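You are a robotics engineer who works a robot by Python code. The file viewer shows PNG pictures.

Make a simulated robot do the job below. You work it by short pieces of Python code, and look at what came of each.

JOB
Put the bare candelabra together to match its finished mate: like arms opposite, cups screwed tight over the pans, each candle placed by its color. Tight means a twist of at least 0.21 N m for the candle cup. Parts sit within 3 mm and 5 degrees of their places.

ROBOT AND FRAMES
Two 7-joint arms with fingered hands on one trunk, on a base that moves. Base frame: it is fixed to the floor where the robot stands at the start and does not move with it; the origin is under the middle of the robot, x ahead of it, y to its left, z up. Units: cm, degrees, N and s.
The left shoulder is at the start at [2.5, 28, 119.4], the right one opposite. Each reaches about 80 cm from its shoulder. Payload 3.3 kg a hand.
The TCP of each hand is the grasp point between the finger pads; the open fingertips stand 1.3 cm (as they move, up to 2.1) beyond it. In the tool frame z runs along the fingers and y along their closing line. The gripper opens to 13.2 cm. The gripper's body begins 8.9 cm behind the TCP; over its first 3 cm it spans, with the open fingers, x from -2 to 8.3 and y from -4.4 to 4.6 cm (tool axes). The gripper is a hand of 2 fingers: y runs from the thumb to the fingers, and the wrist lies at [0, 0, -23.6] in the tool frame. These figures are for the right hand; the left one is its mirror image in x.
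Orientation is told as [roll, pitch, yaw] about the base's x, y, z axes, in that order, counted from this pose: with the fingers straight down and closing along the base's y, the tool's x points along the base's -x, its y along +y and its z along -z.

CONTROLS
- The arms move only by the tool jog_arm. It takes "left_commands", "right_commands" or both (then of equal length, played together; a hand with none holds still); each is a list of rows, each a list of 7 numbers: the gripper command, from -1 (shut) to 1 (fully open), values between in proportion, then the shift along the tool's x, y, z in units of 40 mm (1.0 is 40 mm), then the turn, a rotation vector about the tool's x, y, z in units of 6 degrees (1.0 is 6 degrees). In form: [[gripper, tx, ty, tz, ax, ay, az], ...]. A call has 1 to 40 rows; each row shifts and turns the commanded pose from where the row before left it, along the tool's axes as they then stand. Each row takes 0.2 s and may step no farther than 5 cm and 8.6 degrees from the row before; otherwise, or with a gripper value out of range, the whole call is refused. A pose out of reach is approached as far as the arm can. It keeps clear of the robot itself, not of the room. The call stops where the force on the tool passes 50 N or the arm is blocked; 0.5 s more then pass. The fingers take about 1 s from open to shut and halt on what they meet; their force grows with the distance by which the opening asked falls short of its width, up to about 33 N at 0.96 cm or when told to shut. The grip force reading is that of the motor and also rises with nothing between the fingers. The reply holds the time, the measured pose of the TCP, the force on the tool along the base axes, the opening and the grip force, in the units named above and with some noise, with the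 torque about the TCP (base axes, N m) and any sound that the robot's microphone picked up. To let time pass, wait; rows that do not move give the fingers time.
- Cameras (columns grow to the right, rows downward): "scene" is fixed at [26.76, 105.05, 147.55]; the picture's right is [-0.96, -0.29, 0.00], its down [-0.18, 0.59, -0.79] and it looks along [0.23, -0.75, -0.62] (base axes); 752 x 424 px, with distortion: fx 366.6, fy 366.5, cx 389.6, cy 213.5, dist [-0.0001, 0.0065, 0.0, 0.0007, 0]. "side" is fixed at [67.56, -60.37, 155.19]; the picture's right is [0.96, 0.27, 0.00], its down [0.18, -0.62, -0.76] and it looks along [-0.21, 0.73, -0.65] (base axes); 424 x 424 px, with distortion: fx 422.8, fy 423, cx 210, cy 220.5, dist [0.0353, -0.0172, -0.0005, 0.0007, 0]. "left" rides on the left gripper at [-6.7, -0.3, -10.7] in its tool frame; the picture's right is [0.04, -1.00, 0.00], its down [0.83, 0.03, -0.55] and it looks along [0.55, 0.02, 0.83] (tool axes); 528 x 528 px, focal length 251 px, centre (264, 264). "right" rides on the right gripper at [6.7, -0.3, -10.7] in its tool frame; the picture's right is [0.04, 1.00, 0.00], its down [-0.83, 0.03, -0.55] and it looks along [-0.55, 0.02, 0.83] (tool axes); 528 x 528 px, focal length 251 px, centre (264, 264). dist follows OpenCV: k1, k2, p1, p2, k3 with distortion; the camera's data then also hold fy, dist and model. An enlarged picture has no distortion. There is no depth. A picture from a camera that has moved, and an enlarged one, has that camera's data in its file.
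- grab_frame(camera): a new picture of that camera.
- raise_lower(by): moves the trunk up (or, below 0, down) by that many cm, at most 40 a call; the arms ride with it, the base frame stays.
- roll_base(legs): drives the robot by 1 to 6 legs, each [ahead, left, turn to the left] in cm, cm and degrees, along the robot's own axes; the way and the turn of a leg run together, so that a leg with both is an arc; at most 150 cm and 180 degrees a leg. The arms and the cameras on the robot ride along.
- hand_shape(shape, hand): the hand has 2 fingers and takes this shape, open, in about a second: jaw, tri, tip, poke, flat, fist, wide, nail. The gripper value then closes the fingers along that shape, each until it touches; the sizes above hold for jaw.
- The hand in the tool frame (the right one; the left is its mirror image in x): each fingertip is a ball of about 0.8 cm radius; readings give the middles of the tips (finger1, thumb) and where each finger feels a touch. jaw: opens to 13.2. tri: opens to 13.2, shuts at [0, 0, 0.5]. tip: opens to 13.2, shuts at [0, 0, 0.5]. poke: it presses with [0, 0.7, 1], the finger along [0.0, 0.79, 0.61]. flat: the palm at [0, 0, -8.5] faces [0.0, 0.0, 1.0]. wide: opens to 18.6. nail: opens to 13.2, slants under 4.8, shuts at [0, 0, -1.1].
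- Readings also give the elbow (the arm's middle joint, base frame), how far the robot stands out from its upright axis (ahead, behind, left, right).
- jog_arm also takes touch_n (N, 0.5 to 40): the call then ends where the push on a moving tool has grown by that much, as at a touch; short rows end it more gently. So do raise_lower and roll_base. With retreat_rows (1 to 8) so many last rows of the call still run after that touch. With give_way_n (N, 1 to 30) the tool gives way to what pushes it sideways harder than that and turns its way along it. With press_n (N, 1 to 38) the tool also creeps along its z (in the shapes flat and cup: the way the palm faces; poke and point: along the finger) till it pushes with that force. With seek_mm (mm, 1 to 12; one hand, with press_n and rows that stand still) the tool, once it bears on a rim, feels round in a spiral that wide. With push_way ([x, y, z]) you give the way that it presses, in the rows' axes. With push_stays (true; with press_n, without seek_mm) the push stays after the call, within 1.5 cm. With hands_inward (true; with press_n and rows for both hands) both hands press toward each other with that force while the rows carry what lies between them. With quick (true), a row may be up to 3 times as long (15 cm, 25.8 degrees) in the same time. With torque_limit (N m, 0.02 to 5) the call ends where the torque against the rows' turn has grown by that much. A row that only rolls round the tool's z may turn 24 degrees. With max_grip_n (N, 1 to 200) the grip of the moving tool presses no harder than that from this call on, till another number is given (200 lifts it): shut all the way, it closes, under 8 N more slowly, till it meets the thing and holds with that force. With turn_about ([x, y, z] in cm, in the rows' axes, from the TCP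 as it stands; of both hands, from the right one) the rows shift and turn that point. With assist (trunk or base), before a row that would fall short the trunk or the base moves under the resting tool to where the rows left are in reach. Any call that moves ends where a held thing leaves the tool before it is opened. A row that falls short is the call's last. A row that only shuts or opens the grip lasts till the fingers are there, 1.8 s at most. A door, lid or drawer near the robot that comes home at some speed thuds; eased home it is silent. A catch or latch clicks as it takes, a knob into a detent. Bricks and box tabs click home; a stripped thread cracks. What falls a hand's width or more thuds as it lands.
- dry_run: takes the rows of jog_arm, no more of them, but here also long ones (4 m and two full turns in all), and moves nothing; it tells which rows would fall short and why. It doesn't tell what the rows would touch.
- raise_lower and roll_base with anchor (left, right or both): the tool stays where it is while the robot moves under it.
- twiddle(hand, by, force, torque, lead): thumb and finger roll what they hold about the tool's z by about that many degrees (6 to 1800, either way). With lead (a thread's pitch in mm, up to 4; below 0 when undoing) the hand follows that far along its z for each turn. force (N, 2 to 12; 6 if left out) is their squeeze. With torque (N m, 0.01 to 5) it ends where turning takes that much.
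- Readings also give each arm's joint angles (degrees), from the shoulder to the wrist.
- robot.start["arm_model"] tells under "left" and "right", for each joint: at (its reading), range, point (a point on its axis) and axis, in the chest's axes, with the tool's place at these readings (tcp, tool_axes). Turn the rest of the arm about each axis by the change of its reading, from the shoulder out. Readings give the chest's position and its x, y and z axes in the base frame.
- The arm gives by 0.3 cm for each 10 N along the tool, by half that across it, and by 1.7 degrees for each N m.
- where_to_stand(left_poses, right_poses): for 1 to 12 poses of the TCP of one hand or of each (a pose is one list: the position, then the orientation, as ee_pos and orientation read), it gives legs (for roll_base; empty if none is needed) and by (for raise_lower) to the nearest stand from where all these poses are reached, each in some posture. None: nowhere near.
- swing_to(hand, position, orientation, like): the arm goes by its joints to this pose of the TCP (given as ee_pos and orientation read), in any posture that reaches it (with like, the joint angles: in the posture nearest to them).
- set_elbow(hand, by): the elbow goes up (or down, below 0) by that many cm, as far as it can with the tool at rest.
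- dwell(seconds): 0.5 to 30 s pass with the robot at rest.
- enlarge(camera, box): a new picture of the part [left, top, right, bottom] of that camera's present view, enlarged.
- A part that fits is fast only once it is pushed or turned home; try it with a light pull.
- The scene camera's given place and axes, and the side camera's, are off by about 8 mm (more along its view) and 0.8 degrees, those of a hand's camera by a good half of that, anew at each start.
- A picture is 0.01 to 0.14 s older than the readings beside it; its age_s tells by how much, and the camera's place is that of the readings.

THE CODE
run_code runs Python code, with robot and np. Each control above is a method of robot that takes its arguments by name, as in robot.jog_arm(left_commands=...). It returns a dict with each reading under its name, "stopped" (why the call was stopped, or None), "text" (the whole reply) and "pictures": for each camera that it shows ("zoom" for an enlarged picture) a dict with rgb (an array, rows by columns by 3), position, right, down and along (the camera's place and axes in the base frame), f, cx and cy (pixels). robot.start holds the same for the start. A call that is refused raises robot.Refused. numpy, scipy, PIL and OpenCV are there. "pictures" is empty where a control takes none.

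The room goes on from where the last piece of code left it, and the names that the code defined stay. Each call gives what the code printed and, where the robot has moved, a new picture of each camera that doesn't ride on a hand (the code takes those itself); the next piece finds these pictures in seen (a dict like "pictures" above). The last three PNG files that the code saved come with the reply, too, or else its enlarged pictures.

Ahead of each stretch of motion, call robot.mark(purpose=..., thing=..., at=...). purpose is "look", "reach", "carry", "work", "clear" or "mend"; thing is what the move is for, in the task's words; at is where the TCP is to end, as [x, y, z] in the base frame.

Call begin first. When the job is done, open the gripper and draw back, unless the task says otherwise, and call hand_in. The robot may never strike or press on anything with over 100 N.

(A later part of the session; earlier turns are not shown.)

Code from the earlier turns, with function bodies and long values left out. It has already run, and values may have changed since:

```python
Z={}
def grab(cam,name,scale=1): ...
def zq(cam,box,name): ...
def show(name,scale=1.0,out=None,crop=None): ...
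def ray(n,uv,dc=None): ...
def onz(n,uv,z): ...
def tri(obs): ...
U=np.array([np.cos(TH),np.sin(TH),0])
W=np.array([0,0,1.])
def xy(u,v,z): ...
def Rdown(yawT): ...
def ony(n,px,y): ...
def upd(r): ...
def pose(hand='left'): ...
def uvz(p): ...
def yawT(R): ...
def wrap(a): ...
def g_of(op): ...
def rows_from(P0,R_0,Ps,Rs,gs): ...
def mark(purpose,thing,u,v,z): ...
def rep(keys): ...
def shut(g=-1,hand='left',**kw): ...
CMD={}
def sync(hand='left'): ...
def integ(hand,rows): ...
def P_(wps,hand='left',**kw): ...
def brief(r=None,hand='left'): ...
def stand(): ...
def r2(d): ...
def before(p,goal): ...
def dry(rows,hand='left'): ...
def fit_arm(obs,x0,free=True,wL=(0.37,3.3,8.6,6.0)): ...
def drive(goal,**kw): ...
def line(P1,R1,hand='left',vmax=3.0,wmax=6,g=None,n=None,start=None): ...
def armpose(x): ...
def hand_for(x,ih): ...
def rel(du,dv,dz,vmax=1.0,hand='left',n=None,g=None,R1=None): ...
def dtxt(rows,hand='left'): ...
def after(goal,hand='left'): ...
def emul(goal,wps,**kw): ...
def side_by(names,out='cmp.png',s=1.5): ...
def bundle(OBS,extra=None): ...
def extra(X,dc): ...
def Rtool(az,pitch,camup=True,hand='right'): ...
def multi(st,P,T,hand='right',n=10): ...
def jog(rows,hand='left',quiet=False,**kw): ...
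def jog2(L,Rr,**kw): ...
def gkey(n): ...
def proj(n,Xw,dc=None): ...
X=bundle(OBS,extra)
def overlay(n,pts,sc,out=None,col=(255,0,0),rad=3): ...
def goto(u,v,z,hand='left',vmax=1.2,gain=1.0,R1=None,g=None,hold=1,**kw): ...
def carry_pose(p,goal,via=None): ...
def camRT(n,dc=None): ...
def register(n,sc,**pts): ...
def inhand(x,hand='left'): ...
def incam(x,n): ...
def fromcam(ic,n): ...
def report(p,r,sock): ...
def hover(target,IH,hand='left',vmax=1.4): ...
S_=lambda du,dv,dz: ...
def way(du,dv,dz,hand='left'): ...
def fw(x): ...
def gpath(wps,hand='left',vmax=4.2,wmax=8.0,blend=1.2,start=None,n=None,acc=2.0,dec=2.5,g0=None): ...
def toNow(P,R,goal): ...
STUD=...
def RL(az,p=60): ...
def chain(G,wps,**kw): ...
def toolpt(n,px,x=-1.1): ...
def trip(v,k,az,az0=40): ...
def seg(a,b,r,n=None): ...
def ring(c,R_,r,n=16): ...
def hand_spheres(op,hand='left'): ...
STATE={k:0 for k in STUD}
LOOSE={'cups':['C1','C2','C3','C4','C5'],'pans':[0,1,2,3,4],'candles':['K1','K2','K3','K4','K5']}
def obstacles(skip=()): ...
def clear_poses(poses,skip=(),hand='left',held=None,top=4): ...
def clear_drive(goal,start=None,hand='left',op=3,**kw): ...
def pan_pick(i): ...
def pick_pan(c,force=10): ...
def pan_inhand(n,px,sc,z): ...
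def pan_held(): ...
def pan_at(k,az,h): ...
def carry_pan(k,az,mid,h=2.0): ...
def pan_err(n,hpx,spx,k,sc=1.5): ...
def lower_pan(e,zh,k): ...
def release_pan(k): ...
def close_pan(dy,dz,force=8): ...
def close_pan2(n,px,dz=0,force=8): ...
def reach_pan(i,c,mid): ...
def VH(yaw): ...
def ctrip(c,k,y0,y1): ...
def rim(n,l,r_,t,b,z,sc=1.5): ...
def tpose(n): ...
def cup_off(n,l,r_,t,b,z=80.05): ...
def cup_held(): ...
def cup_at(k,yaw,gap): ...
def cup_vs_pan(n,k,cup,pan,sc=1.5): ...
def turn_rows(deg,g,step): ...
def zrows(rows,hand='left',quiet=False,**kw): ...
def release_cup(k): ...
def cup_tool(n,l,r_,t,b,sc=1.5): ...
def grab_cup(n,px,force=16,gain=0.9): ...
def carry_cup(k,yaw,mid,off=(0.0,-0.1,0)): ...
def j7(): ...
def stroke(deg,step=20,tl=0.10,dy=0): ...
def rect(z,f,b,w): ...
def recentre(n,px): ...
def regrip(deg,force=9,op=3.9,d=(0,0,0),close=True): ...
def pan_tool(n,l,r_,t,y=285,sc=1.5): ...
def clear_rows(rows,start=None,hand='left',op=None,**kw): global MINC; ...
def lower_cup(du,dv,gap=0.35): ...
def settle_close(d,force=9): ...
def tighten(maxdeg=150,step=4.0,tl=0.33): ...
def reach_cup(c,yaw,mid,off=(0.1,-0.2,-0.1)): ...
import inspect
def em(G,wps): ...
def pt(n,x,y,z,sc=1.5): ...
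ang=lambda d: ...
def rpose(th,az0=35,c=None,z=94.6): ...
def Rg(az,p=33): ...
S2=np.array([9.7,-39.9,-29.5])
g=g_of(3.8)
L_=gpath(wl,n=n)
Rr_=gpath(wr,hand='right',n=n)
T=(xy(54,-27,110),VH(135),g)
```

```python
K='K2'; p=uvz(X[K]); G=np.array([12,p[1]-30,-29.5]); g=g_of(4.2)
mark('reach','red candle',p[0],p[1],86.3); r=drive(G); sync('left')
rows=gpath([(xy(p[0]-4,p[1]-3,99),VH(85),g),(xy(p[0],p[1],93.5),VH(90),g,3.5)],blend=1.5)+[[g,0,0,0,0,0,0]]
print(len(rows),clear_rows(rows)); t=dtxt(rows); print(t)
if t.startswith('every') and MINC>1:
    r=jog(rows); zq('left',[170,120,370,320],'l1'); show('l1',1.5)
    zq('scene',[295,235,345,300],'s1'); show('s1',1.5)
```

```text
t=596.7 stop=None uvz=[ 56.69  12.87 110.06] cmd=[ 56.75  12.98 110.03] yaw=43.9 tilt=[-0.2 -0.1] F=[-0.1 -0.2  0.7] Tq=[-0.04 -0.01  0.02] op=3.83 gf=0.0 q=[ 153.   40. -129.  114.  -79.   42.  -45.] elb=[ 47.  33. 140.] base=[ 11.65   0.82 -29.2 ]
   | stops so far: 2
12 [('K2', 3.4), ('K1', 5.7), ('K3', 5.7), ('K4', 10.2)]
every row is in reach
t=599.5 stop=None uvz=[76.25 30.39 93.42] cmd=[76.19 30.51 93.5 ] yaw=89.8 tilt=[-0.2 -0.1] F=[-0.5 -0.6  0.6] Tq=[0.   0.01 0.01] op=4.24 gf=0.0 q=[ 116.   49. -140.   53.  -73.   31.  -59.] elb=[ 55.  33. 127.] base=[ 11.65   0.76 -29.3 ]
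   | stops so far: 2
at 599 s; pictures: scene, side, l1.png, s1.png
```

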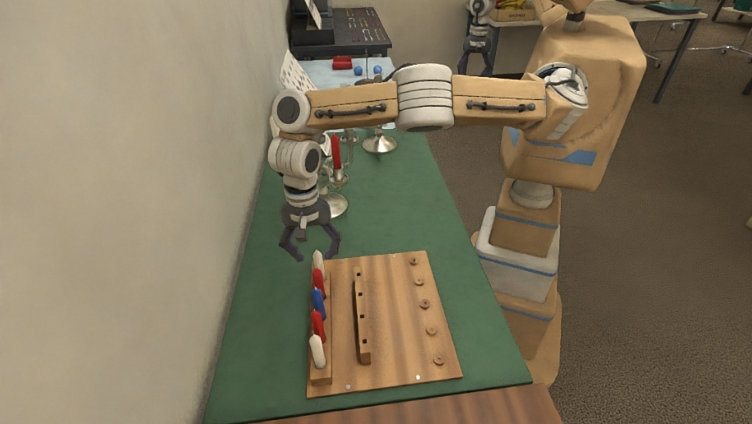

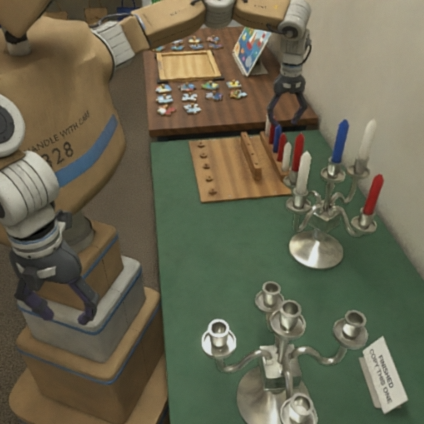

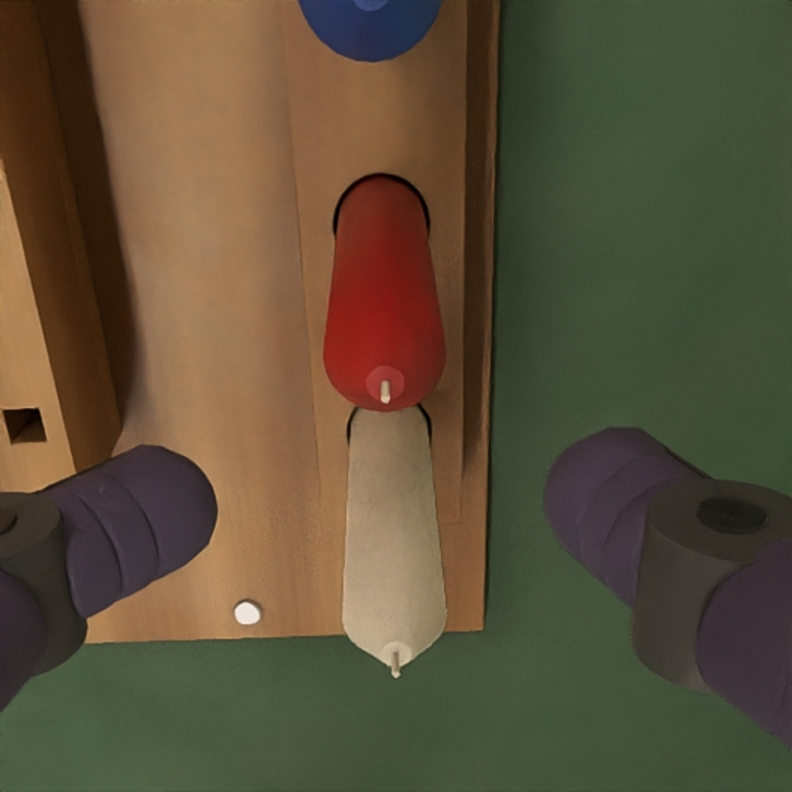

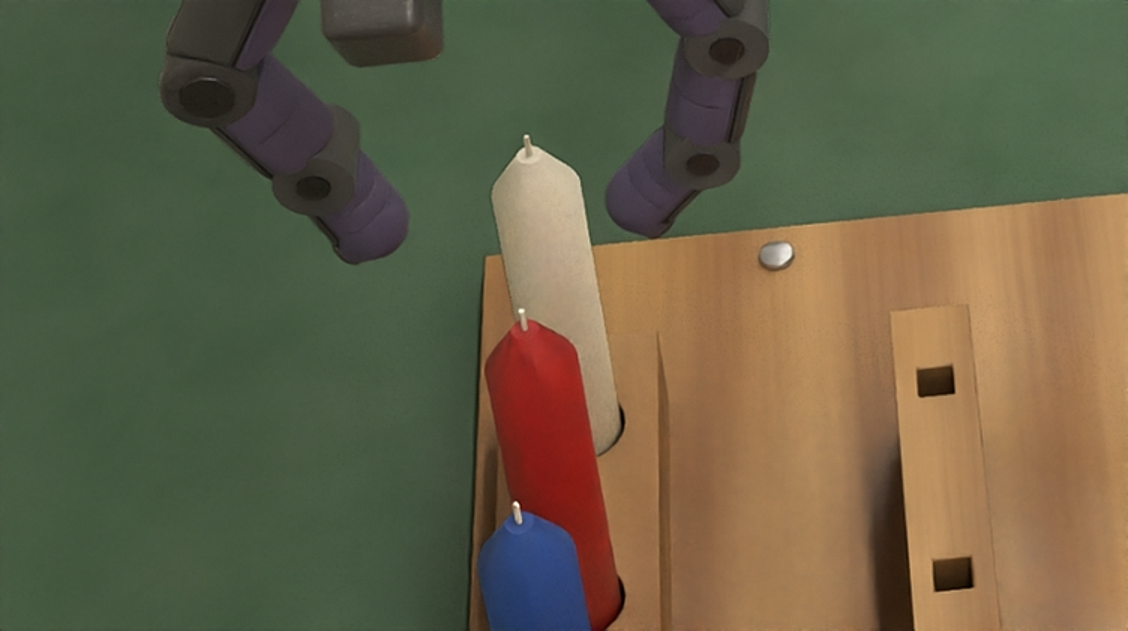

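```python
a=onz('l1',np.array([385.5,399.5])/1.5,89.75); print(uvz(a),uvz(onz('l1',np.array([395.5,674])/1.5,89.75)))
print(pt('s1',521.5,312,89.75),pt('s1',527,137,89.75))
Pm,Rm=tpose('l1'); print(uvz(Pm),Rm.T@(a-Pm))
Z['l_h']=Z['l1']
```

```text
[76.26 30.4  89.75] [76.25 24.97 89.75]
[76.21 30.56 89.75] [76.21 25.03 89.75]
[76.18 30.34 93.39] [-0.08 -0.07  3.64]
at 599 s; pictures: none, as the robot has not moved
```

```python
P,R=CMD['left']; Pt=P+xy(0.1,0.02,0); Pt[2]=86.3
rows=gpath([(Pt+W*3,R,g,3.0),(Pt,R,g_of(3.4),1.8)])+[[g_of(3.4),0,0,0,0,0,0]]
r=jog(rows); zq('left',[170,150,370,350],'l1'); show('l1',1.5)
```

```text
t=601.1 stop=None uvz=[76.39 30.44 86.22] cmd=[76.29 30.53 86.3 ] yaw=89.8 tilt=[-0.2 -0.1] F=[0.2 0.1 0.4] Tq=[ 0.   -0.02 -0.02] op=3.37 gf=0.0 q=[ 104.   50. -132.   51.  -68.   26.  -58.] elb=[ 56.  33. 122.] base=[ 11.65   0.76 -29.3 ]
   | stops so far: 2
at 601 s; pictures: scene, side, l1.png
```

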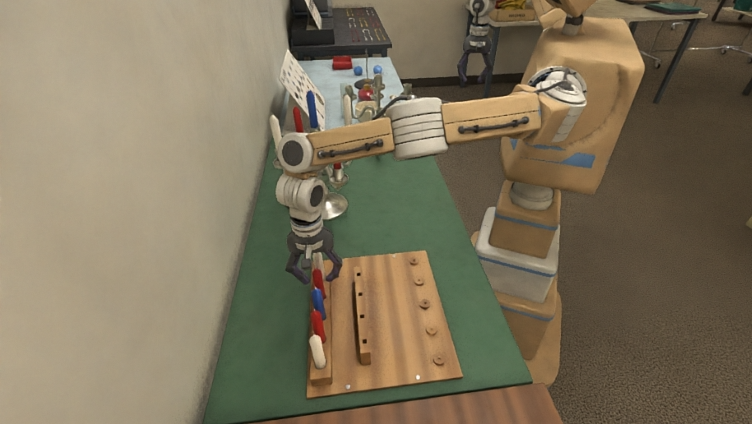

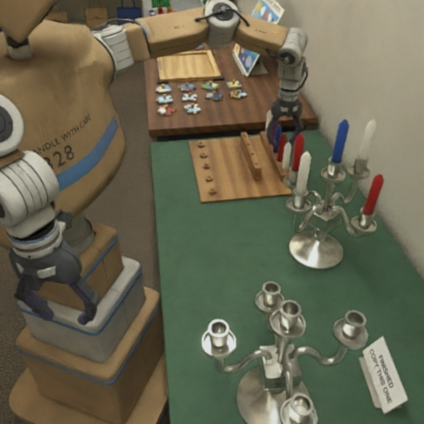

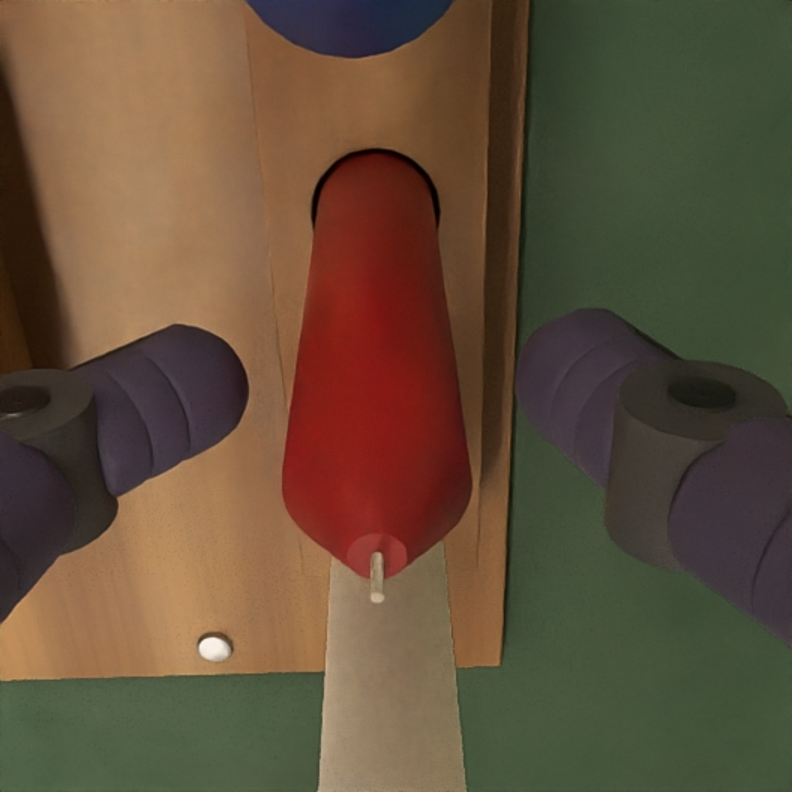

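```python
a=tri([('l_h',np.array([385.5,399.5])/1.5),('l1',np.array([377,598])/1.5)]); Pm,Rm=tpose('l1'); print(uvz(a),Rm.T@(a-Pm),uvz(Pm))
b=onz('l1',np.array([377,598])/1.5,89.75); print(uvz(b),Rm.T@(b-Pm))
h=tri([('l_h',np.array([381.5,174])/1.5),('l1',np.array([376,149])/1.5)]); print('hole edge',uvz(h))
print('dia',np.linalg.norm(onz('l1',np.array([283,490])/1.5,88.0)-onz('l1',np.array([471,488])/1.5,88.0)))
```

```text
[76.2  30.42 89.78] [-0.03  0.03 -3.5 ] [76.23 30.38 86.28]
[76.15 30.4  89.75] [-0.01  0.08 -3.47]
hole edge [76.26 31.47 79.32]
dia 2.0386002211522607
at 601 s; pictures: none, as the robot has not moved
```

```python
r=shut(-1,max_grip_n=11)
def candle_held(L=8.7): return np.array(seg((0,0,-2.3),(0,0,L-1),1.03))
def fromG(P,R,goal): return toNow(P,R,goal)
def lift_rows(S,Tp,yaw):
    P,R=CMD['left']; Pn,Rn=toNow(xy(*Tp),VH(yaw),S)
    rows=gpath([(P+W*1.2,R,-1,1.3),(P+W*5,R,-1,2.5),(P+W*11-U*4,R,-1),(Pn,Rn,-1)],blend=1.3)
    print(len(rows),uvz(Pn).round(1),clear_rows(rows,op=1.8,held=candle_held()),clear_drive(S,start=(Pn,Rn),op=1.8,held=candle_held())); return rows
LOOSE['candles'].remove('K2'); SR=np.array([10.1,-39.6,-35])
rows=lift_rows(SR,(54,-29,113),140); t=dtxt(rows); print(t)
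zq('left',[170,150,370,350],'l1'); show('l1',1.5)
```

```text
t=603.0 stop=None uvz=[76.39 30.49 86.22] cmd=[76.29 30.53 86.3 ] yaw=89.8 tilt=[-0.2 -0.1] F=[-0.2 -0.   0.6] Tq=[-0.01 -0.01  0.02] op=1.59 gf=10.9 q=[ 104.   50. -132.   51.  -68.   26.  -58.] elb=[ 56.  33. 122.] base=[ 11.65   0.76 -29.3 ]
   | left_mean force: [-0.31, -0.14, 0.01] | left_touch: [[0.0, 1.07, 0.48], [0.0, -0.93, 0.34]] | right_mean force: [0.07, -0.05, 0.04] | stops so far: 2
14 [ 54.3  15.7 113. ] [('K3', 3.4), ('K1', 3.5), ('K4', 6.4), ('rack', 6.6)] [('model', 8.5), ('top_left', 10.0), ('tube_left', 14.6), ('top_centre', 14.7)]
every row is in reach
at 603 s; pictures: scene, side, l1.png
```

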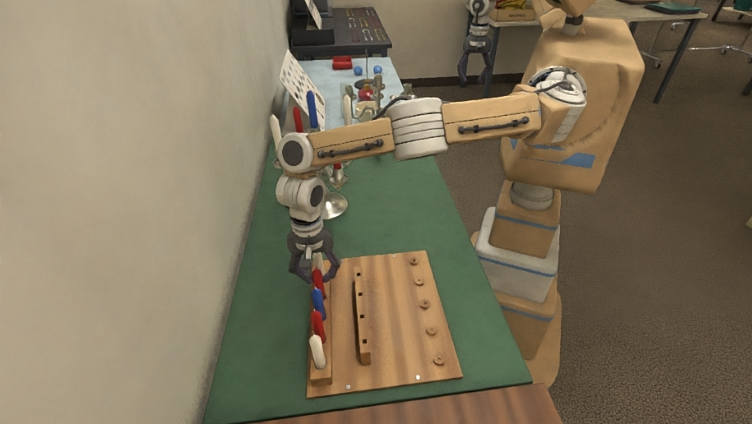

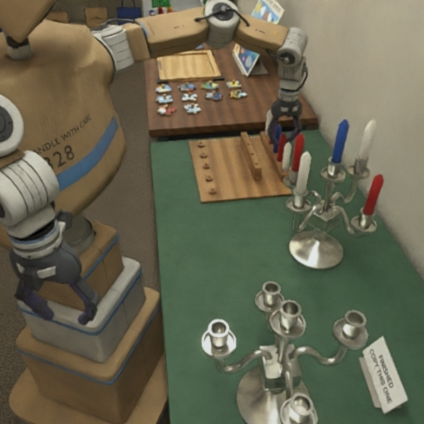

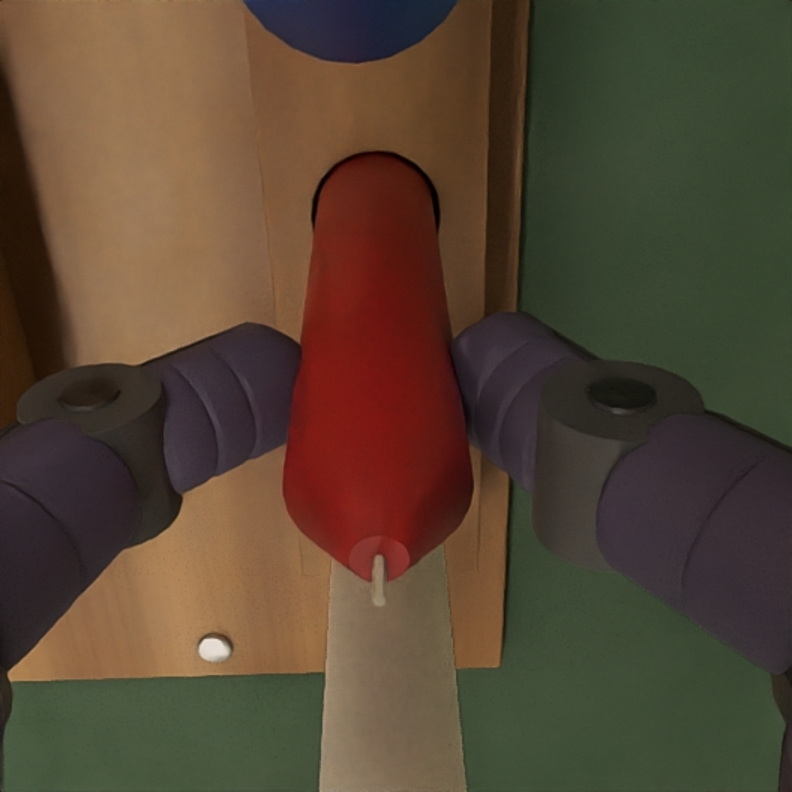

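```python
mark('carry','red candle',STUD['right'][0],STUD['right'][1],103); r=jog(rows)
zq('left',[170,150,370,350],'l1'); show('l1',1.5)
Pm=pose()[0]
def zbox(cam,p,w,h,name):
    grab(cam,name+'_full') if False else None
c=proj('s1',Pm-W*3); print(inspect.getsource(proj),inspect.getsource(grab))
```

```text
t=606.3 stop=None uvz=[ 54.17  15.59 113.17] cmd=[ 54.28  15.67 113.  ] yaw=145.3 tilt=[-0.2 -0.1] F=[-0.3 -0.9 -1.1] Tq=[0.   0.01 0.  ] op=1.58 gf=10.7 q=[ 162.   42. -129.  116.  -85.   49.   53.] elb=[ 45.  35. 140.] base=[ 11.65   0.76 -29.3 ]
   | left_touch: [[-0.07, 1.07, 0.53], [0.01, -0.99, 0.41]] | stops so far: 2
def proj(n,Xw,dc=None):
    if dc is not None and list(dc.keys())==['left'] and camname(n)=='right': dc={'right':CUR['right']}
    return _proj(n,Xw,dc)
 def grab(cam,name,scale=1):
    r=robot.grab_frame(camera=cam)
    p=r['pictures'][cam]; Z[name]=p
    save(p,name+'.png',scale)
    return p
at 606 s; pictures: scene, side, l1.png
```

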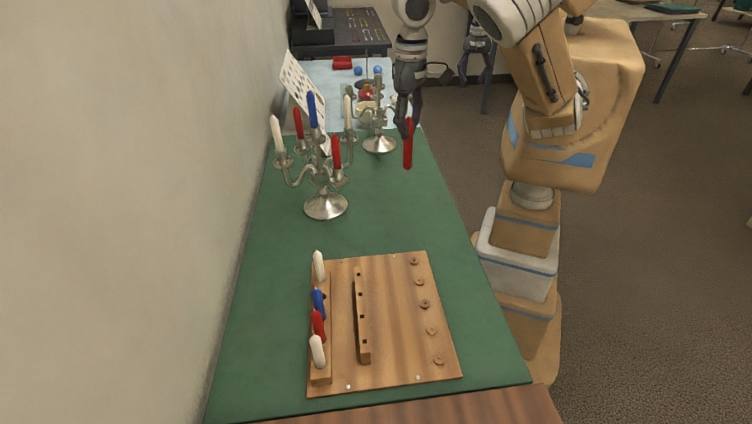

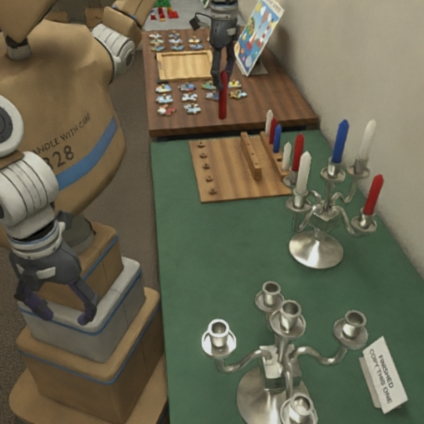

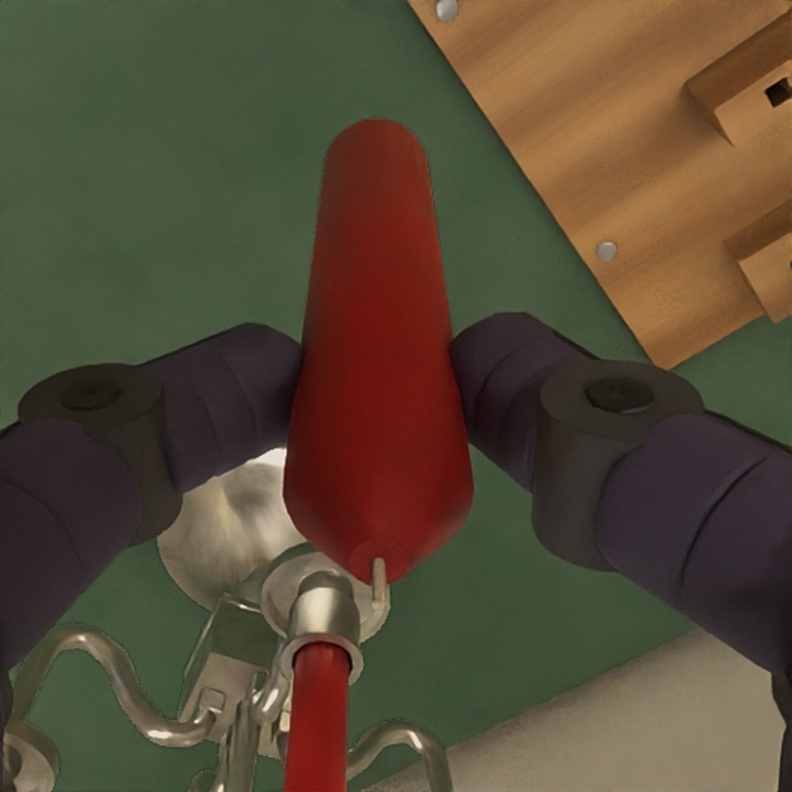

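```python
zq('scene',[375,105,445,178],'s1'); show('s1',1.5)
zq('side',[195,62,255,126],'d1'); show('d1',1.5)
Pm,Rm=tpose('l1')
for L in (-3.5,8.5,9.0,9.5):
    print(L,(np.array(proj('s1',Pm+Rm[:,2]*L))*1.5).round(),(np.array(proj('d1',Pm+Rm[:,2]*L))*1.5).round(),(np.array(proj('l1',Pm+Rm@[-0.03-1.0,0.03,L]))*1.5).round())
```

```text
-3.5 [550.  75.] [306.  62.] [379. 512.]
8.5 [536. 507.] [298. 524.] [376. 129.]
9.0 [535. 524.] [297. 542.] [376. 122.]
9.5 [535. 540.] [297. 560.] [376. 115.]
at 606 s; pictures: s1.png, d1.png
```

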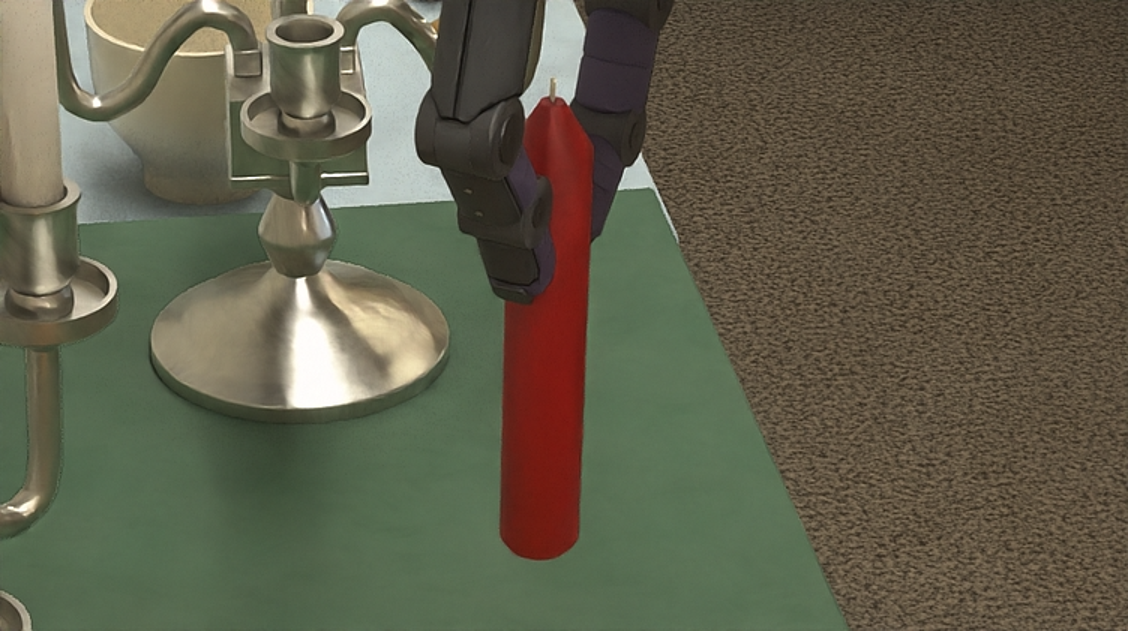

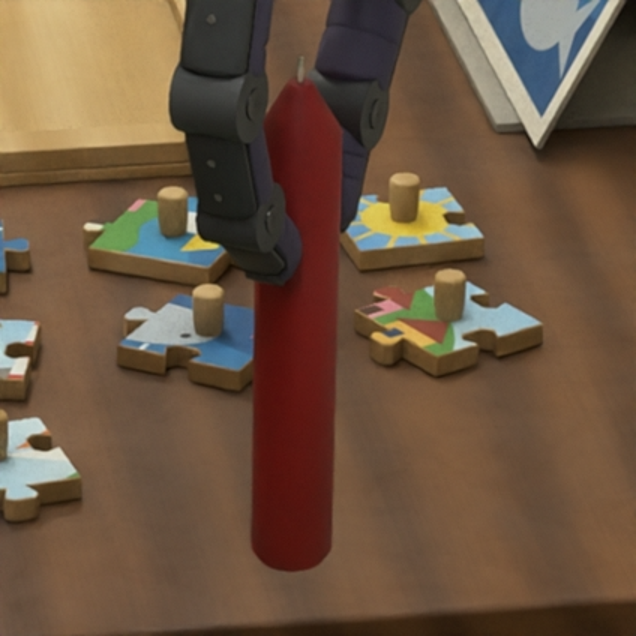

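```python
LC=9.4
def candle_held(L=LC): return np.array(seg((0,0,-2.3),(0,0,L-0.9),1.03))
r=drive(SR)
def carry_candle(k,mid,yaw=180,off=(0.1,0.1)):
    s=STUD[k]; Pa=xy(s[0]+off[0],s[1]+off[1],s[2]+4.5+0.9+LC); R=VH(yaw)
    rows=gpath([(xy(*m[:3]),VH(m[3]),-1) for m in mid]+[(Pa+W*2.2,R,-1,3.5),(Pa,R,-1,1.8)],blend=1.4)+[[-1,0,0,0,0,0,0]]
    print(len(rows),clear_rows(rows,op=1.8,held=candle_held())); t=dtxt(rows); print(t)
    return rows,t.startswith('every') and MINC>0.7
rows,ok=carry_candle('right',[(49.3,-44,113.3,165),(50.8,-52,112,178)])
if ok:
    r=jog(rows); zq('left',[200,130,340,270],'l1'); show('l1',1.5)
    zq('scene',[356,76,396,106],'s1'); show('s1',1.5); zq('side',[270,365,335,424],'d1'); show('d1',1.5)
```

```text
t=608.9 stop=None uvz=[ 54.1  -29.05 113.04] cmd=[ 54.21 -28.98 112.87] yaw=139.8 tilt=[-0.1 -0. ] F=[ 0.3  0.1 -0.3] Tq=[-0.04 -0.01 -0.02] op=1.58 gf=10.9 q=[ 162.   42. -129.  117.  -85.   49.   54.] elb=[ 46.  -9. 141.] base=[ 10.33 -39.77 -35.  ]
   | left_touch: [[-0.01, 1.08, 0.53], [-0.05, -1.02, 0.38]] | stops so far: 2
13 [('top_right', 0.6), ('top_centre', 2.1), ('stem', 5.0), ('tube_right', 5.7)]
every row is in reach
at 609 s; pictures: scene, side
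```

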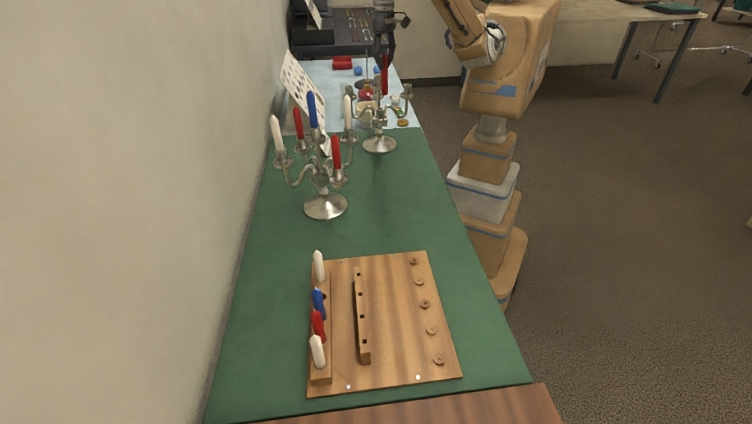

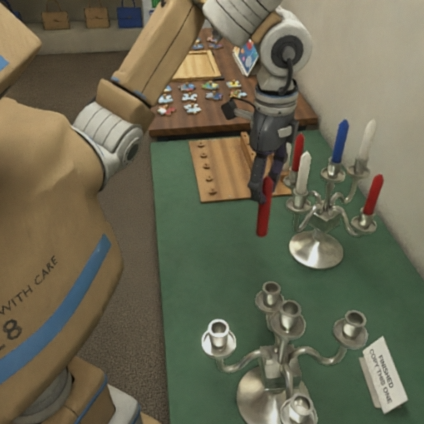

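```python
def carry_candle(k,mid,yaw=180,off=(0.1,0.1)):
    s=STUD[k]; Pa=xy(s[0]+off[0],s[1]+off[1],s[2]+4.5+0.9+LC); R=VH(yaw)
    rows=gpath([(xy(*m[:3]),VH(m[3]),-1) for m in mid]+[(Pa+W*2.2,R,-1,3.5),(Pa,R,-1,1.8)],blend=1.4)+[[-1,0,0,0,0,0,0]]
    print(len(rows),clear_rows(rows,op=1.8,held=candle_held(),skip=('top_'+k,))); t=dtxt(rows); print(t)
    return rows,t.startswith('every') and MINC>1.2
r=jog(rows); zq('left',[200,130,340,270],'l1'); show('l1',1.5)
zq('scene',[356,76,396,106],'s1'); show('s1',1.5); zq('side',[270,365,335,424],'d1'); show('d1',1.5)
```

```text
t=612.3 stop=None uvz=[ 53.5  -57.11 106.64] cmd=[ 53.68 -56.8  106.3 ] yaw=179.6 tilt=[-0.1 -0.2] F=[-0.2  0.1 -0.3] Tq=[-0.02  0.01  0.05] op=1.58 gf=10.4 q=[ 131.   -6. -127.   65.  -71.   52.  101.] elb=[ 45. -36. 136.] base=[ 10.34 -39.72 -35.  ]
   | left_touch: [[0.08, 0.94, 0.55], [-0.03, -1.04, 0.44]] | stops so far: 2
at 612 s; pictures: scene, side, l1.png, s1.png, d1.png
```

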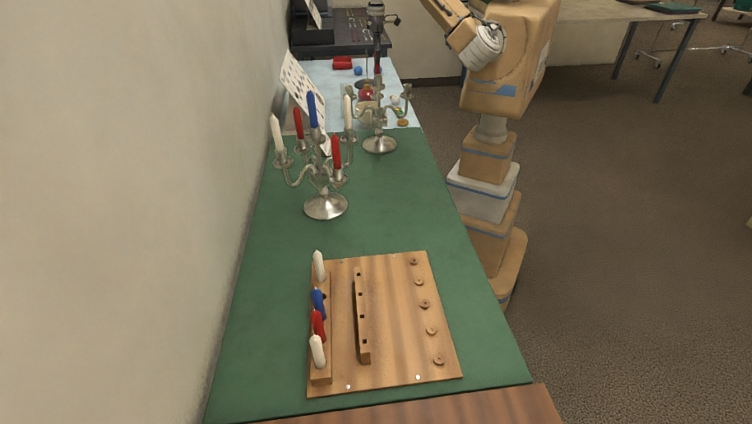

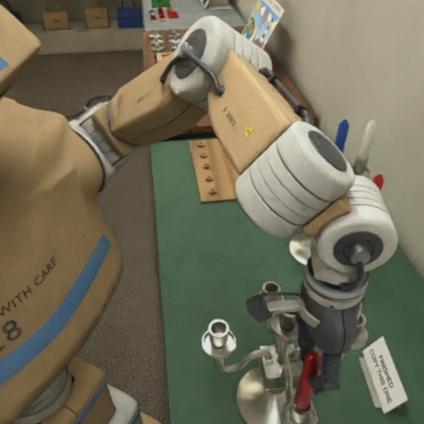

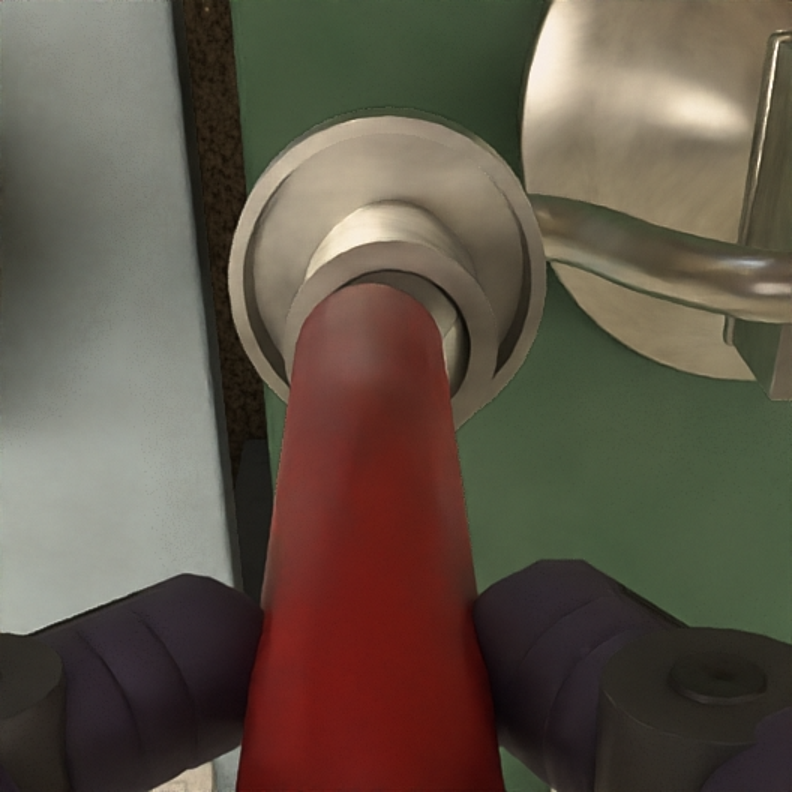

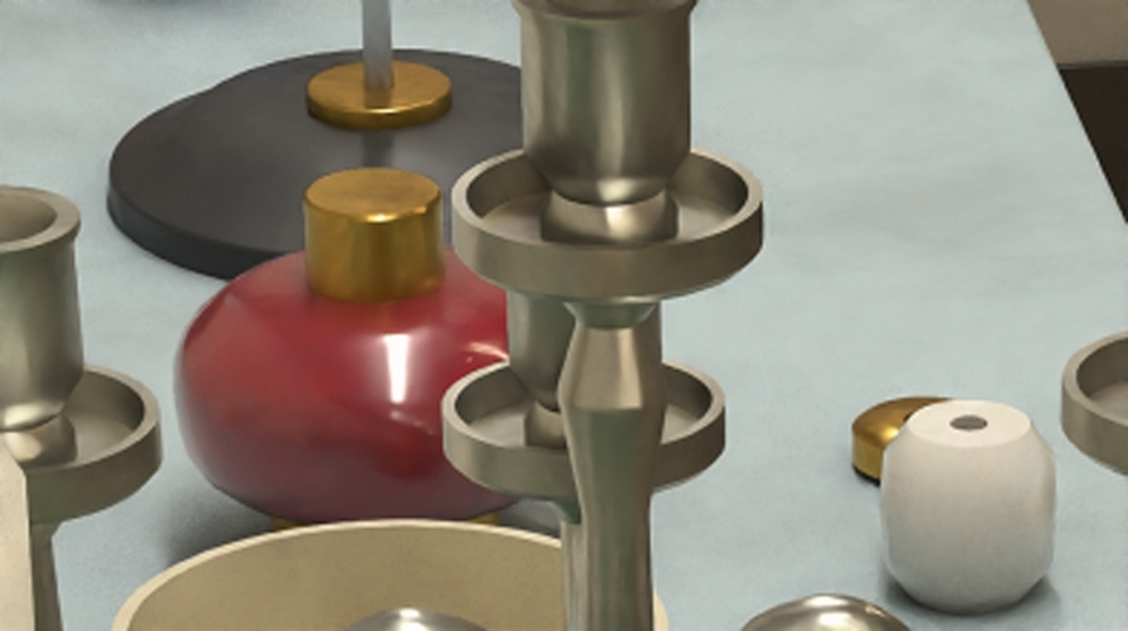

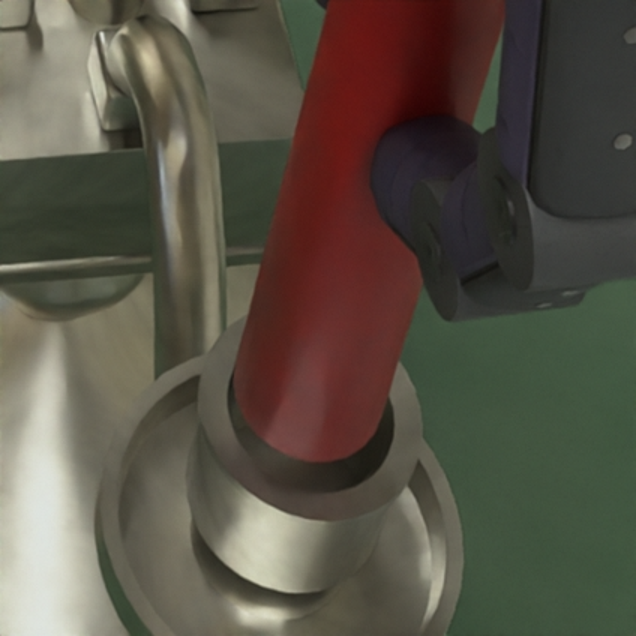

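```python
def tool_on(n,px,zt,sc=1.5):
    Pm,Rm=tpose(n); o,d=ray(n,np.array(px,float)/sc); o=Rm.T@(o-Pm); d=Rm.T@d; return o+d*(zt-o[2])/d[2]
def candle_vs_cup(n,k,cup,foot):
    """cup: (l,y),(r,y),(x,top) ; foot: (x,top)"""
    Pm,Rm=tpose(n); zt=Pm[2]-(STUD[k][2]+4.5); l,r_,t=[tool_on(n,q,zt) for q in cup]; dia=np.linalg.norm(l-r_)
    c=np.array([t[0]+1.607,(l[1]+r_[1])/2,zt]); f=tool_on(n,foot,9.22)+[1.01,0,0]
    e=c-f; e[2]=0; print('dia',dia.round(2),'cup',c.round(2),'foot',f.round(2),'gap',round(zt-LC,2),'cup-foot uv',uvz(Rm@e).round(2)); return uvz(Rm@e)
e=candle_vs_cup('l1','right',[(285,340),(498,335),(390,240)],(368,284))
cs=onz('d1',np.array([310,418])/1.5,96.0); print(uvz(cs),uvz(onz('d1',np.array([311,385])/1.5,97.3)))
```

```text
dia 3.16 cup [ 0.34 -0.28 10.55] foot [-0.    0.03  9.22] gap 1.15 cup-foot uv [0.35 0.31 0.  ]
[ 53.52 -56.91  96.  ] [ 53.31 -57.03  97.3 ]
at 612 s; pictures: none, as the robot has not moved
```

```python
def lower_candle(du,dv,gap,touch=2.5):
    P,R=CMD['left']; z0=pose()[0][2]; tot=gap+2.6
    hs=[gap*0.2,gap*0.45,gap*0.75]+list(np.linspace(gap+0.05,tot-0.35,7))+[tot-0.35+0.15*i for i in range(1,7)]
    Ps=[P+xy(du*min(1,0.7*(i+1)),dv*min(1,0.7*(i+1)),-h) for i,h in enumerate(hs)]
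    r=jog(rows_from(P,R,Ps,[R]*len(Ps),[-1]*len(Ps)),touch_n=touch); print('sank',round(z0-pose()[0][2],2),'of',round(tot,2)); return r
r=lower_candle(0.25,0.29,1.15)
zq('left',[170,150,370,350],'l1'); show('l1',1.5); zq('side',[270,365,335,424],'d1'); show('d1',1.5)
```

```text
t=615.7 stop=stopped in row 15 (left hand): the force on the tool changed by as much as was asked; the commanded pose now lies on the row's line, as far along as the tool got uvz=[ 53.68 -56.87 102.73] cmd=[ 53.93 -56.51 102.72] yaw=179.6 tilt=[-0.1 -0.1] F=[-0.9 -0.1  1.3] Tq=[0.   0.03 0.  ] op=1.62 gf=11.1 q=[ 127.   -3. -126.   70.  -67.   45.  106.] elb=[ 47. -35. 135.] base=[ 10.34 -39.72 -35.  ]
   | left_touch: [[0.04, 1.11, 0.57], [0.04, -1.06, 0.37]] | stops so far: 2 | stopped in row 15 (left hand): the force on the tool changed by as much as was asked; the commanded pose now lies on the row's line, as far along as the tool got
sank 3.91 of 3.75
at 616 s; pictures: scene, side, l1.png, d1.png
```

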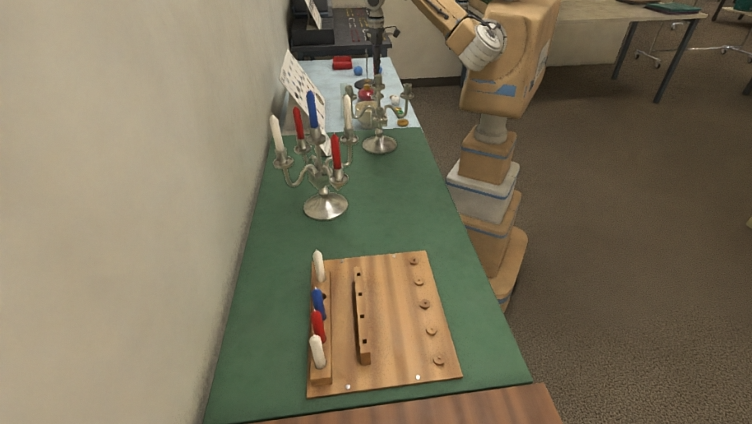

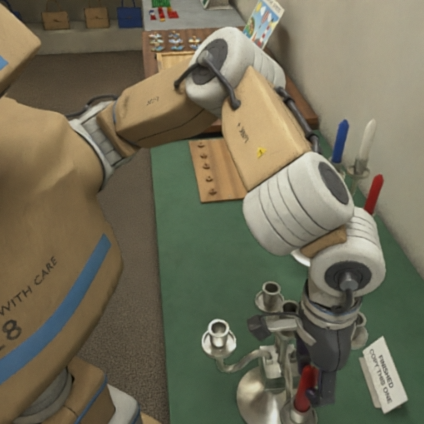

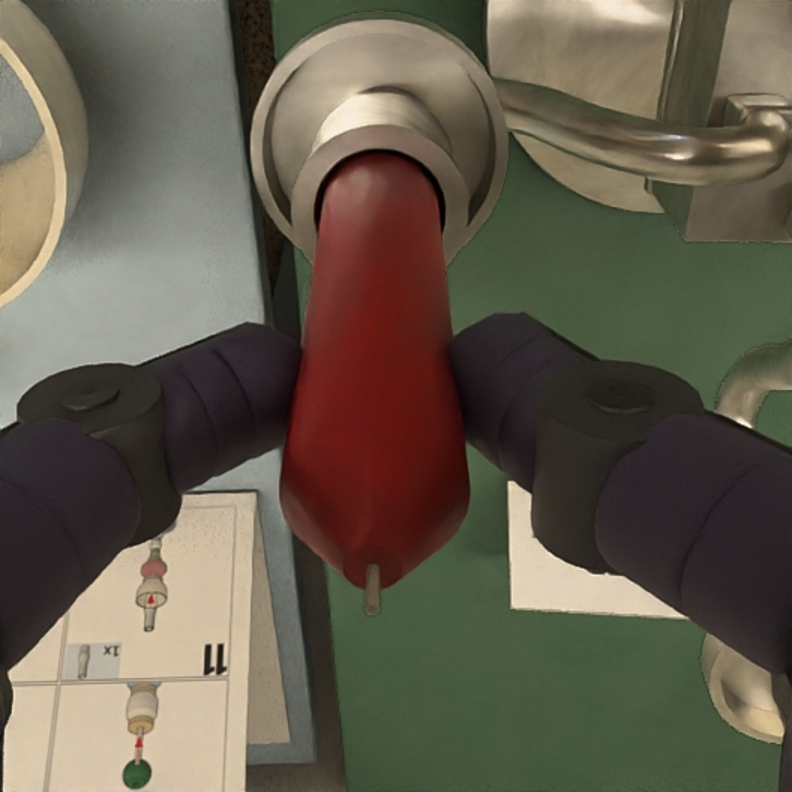

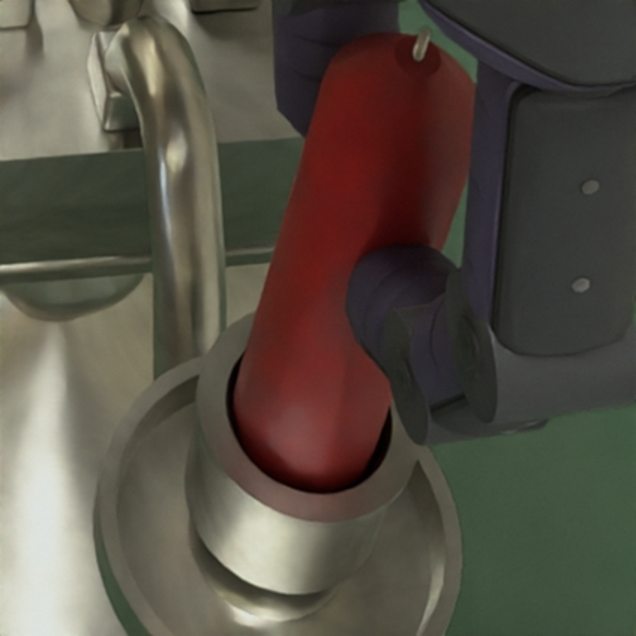

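```python
def leave_candle(k,mid,Tp=(54,-28,110),yaw=95):
    P,R=CMD['left']; g=g_of(4.0); mark('clear','candle',*Tp)
    jog([[g_of(2.3),0,0,0,0,0,0],[g_of(3.4),0,0,0,0,0,0]],quiet=True); STATE[k]=3
    rows=gpath([(P+W*1.0,R,g,1.5),(P+W*6.2,R,g,3.0)]+[(xy(*m[:3]),VH(m[3]),g) for m in mid]+[(xy(*Tp),VH(yaw),g)],blend=1.3)
    print(len(rows),clear_rows(rows)); t=dtxt(rows); print(t)
    if t.startswith('every') and MINC>0.2: return jog(rows)
    globals()['ROWS']=rows
r=leave_candle('right',[(53.8,-45,110.5,140)])
zq('scene',[335,50,425,130],'s1'); show('s1',1.5); zq('side',[190,270,400,424],'d1'); show('d1',1.5)
```

```text
16 [('top_right', 0.4), ('top_centre', 3.7), ('stem', 6.5), ('tube_right', 9.2)]
every row is in reach
t=621.4 stop=None uvz=[ 53.84 -28.16 110.05] cmd=[ 54. -28. 110.] yaw=94.7 tilt=[-0.1  0.1] F=[-0.  -0.1 -0.5] Tq=[ 0.02  0.01 -0.02] op=3.99 gf=0.0 q=[ 164.   45. -135.  124.  -78.   45.   14.] elb=[ 47.  -7. 140.] base=[ 10.34 -39.72 -35.  ]
   | stops so far: 2
at 621 s; pictures: scene, side, s1.png, d1.png
```

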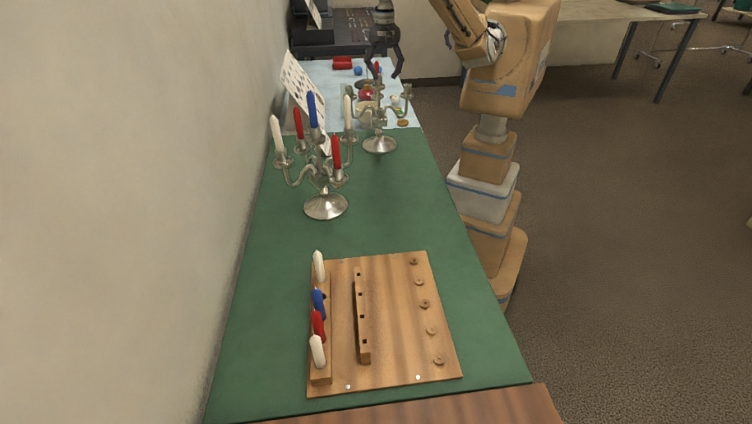

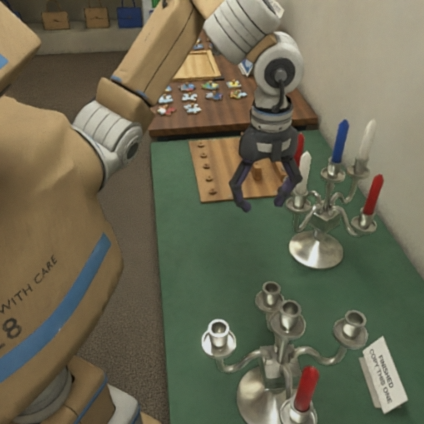

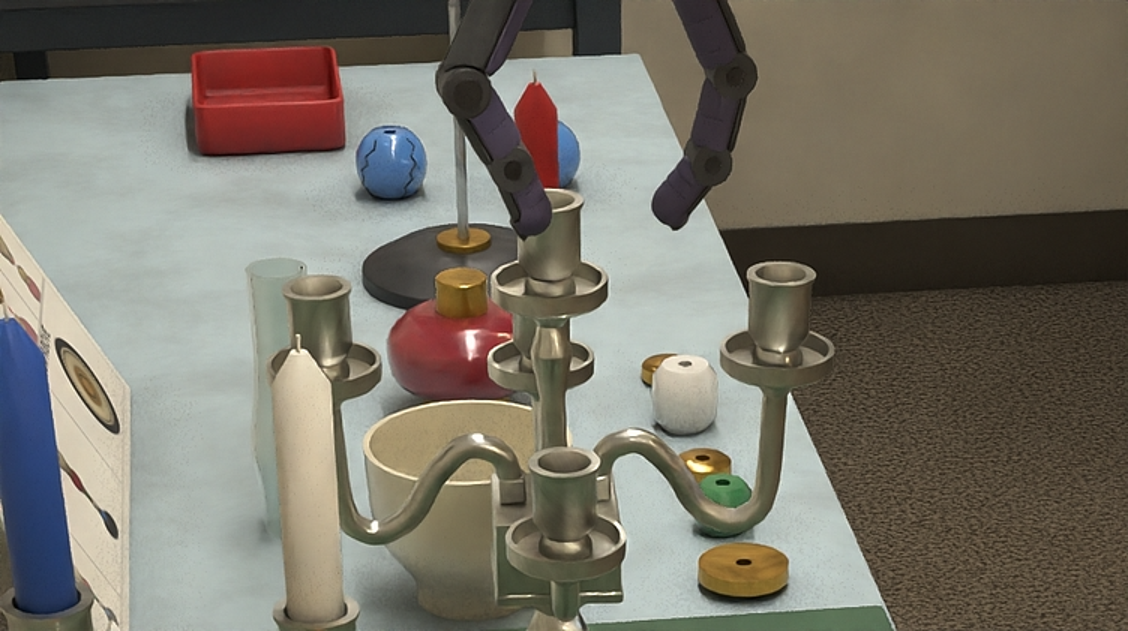

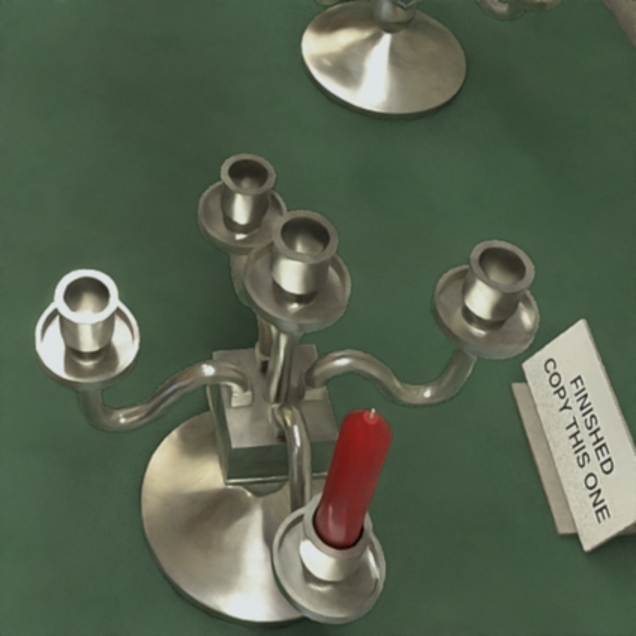

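```python
print('wick',uvz(tri([('s1',np.array([534,71])/1.5),('d1',np.array([373,410])/1.5)])))
def reach_candle(K,name):
    p=uvz(X[K]); G=np.array([12,p[1]-30,-29.5]); g=g_of(4.2); print(clear_drive(G,op=4.0))
    mark('reach',name,p[0],p[1],86.3); r=drive(G); sync('left')
    Pt=xy(p[0]+0.1,p[1]+0.02,86.3)
    rows=gpath([(Pt+xy(-3.5,-2.5,12.5),VH(90),g),(Pt+W*7,VH(90),g,3.8),(Pt+W*3,VH(90),g,3.0),(Pt,VH(90),g_of(3.6),1.8)],blend=1.4)+[[g_of(3.6),0,0,0,0,0,0]]
    print(len(rows),clear_rows(rows)); t=dtxt(rows); print(t)
    if t.startswith('every') and MINC>0.5:
        r=jog(rows); zq('left',[170,150,370,350],'l1'); show('l1',1.5)
reach_candle('K4','red candle')
```

```text
wick [ 53.53 -56.98 106.33]
[('model', 5.3), ('top_left', 15.7), ('top_centre', 19.5), ('tube_left', 20.2)]
t=624.8 stop=None uvz=[ 54.51  26.4  110.03] cmd=[ 54.66  26.58 109.98] yaw=100.3 tilt=[-0.2  0.1] F=[ 0.4 -0.5 -0.9] Tq=[0.01 0.01 0.02] op=3.99 gf=0.1 q=[ 164.   45. -135.  123.  -78.   45.   13.] elb=[ 45.  47. 140.] base=[ 12.47  11.03 -29.5 ]
   | stops so far: 2
14 [('K4', 0.7), ('K3', 4.2), ('K5', 4.4), ('rack', 6.3)]
every row is in reach
t=628.3 stop=None uvz=[75.95 41.58 86.19] cmd=[76.26 41.38 86.3 ] yaw=90.2 tilt=[0. 0.] F=[ 0.1 -0.6  0.9] Tq=[-0.03  0.03 -0.04] op=3.38 gf=0.0 q=[ 104.   54. -130.   53.  -69.   23.  -59.] elb=[ 56.  44. 122.] base=[ 12.47  10.98 -29.5 ]
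   | stops so far: 2
at 628 s; pictures: scene, side, l1.png
```

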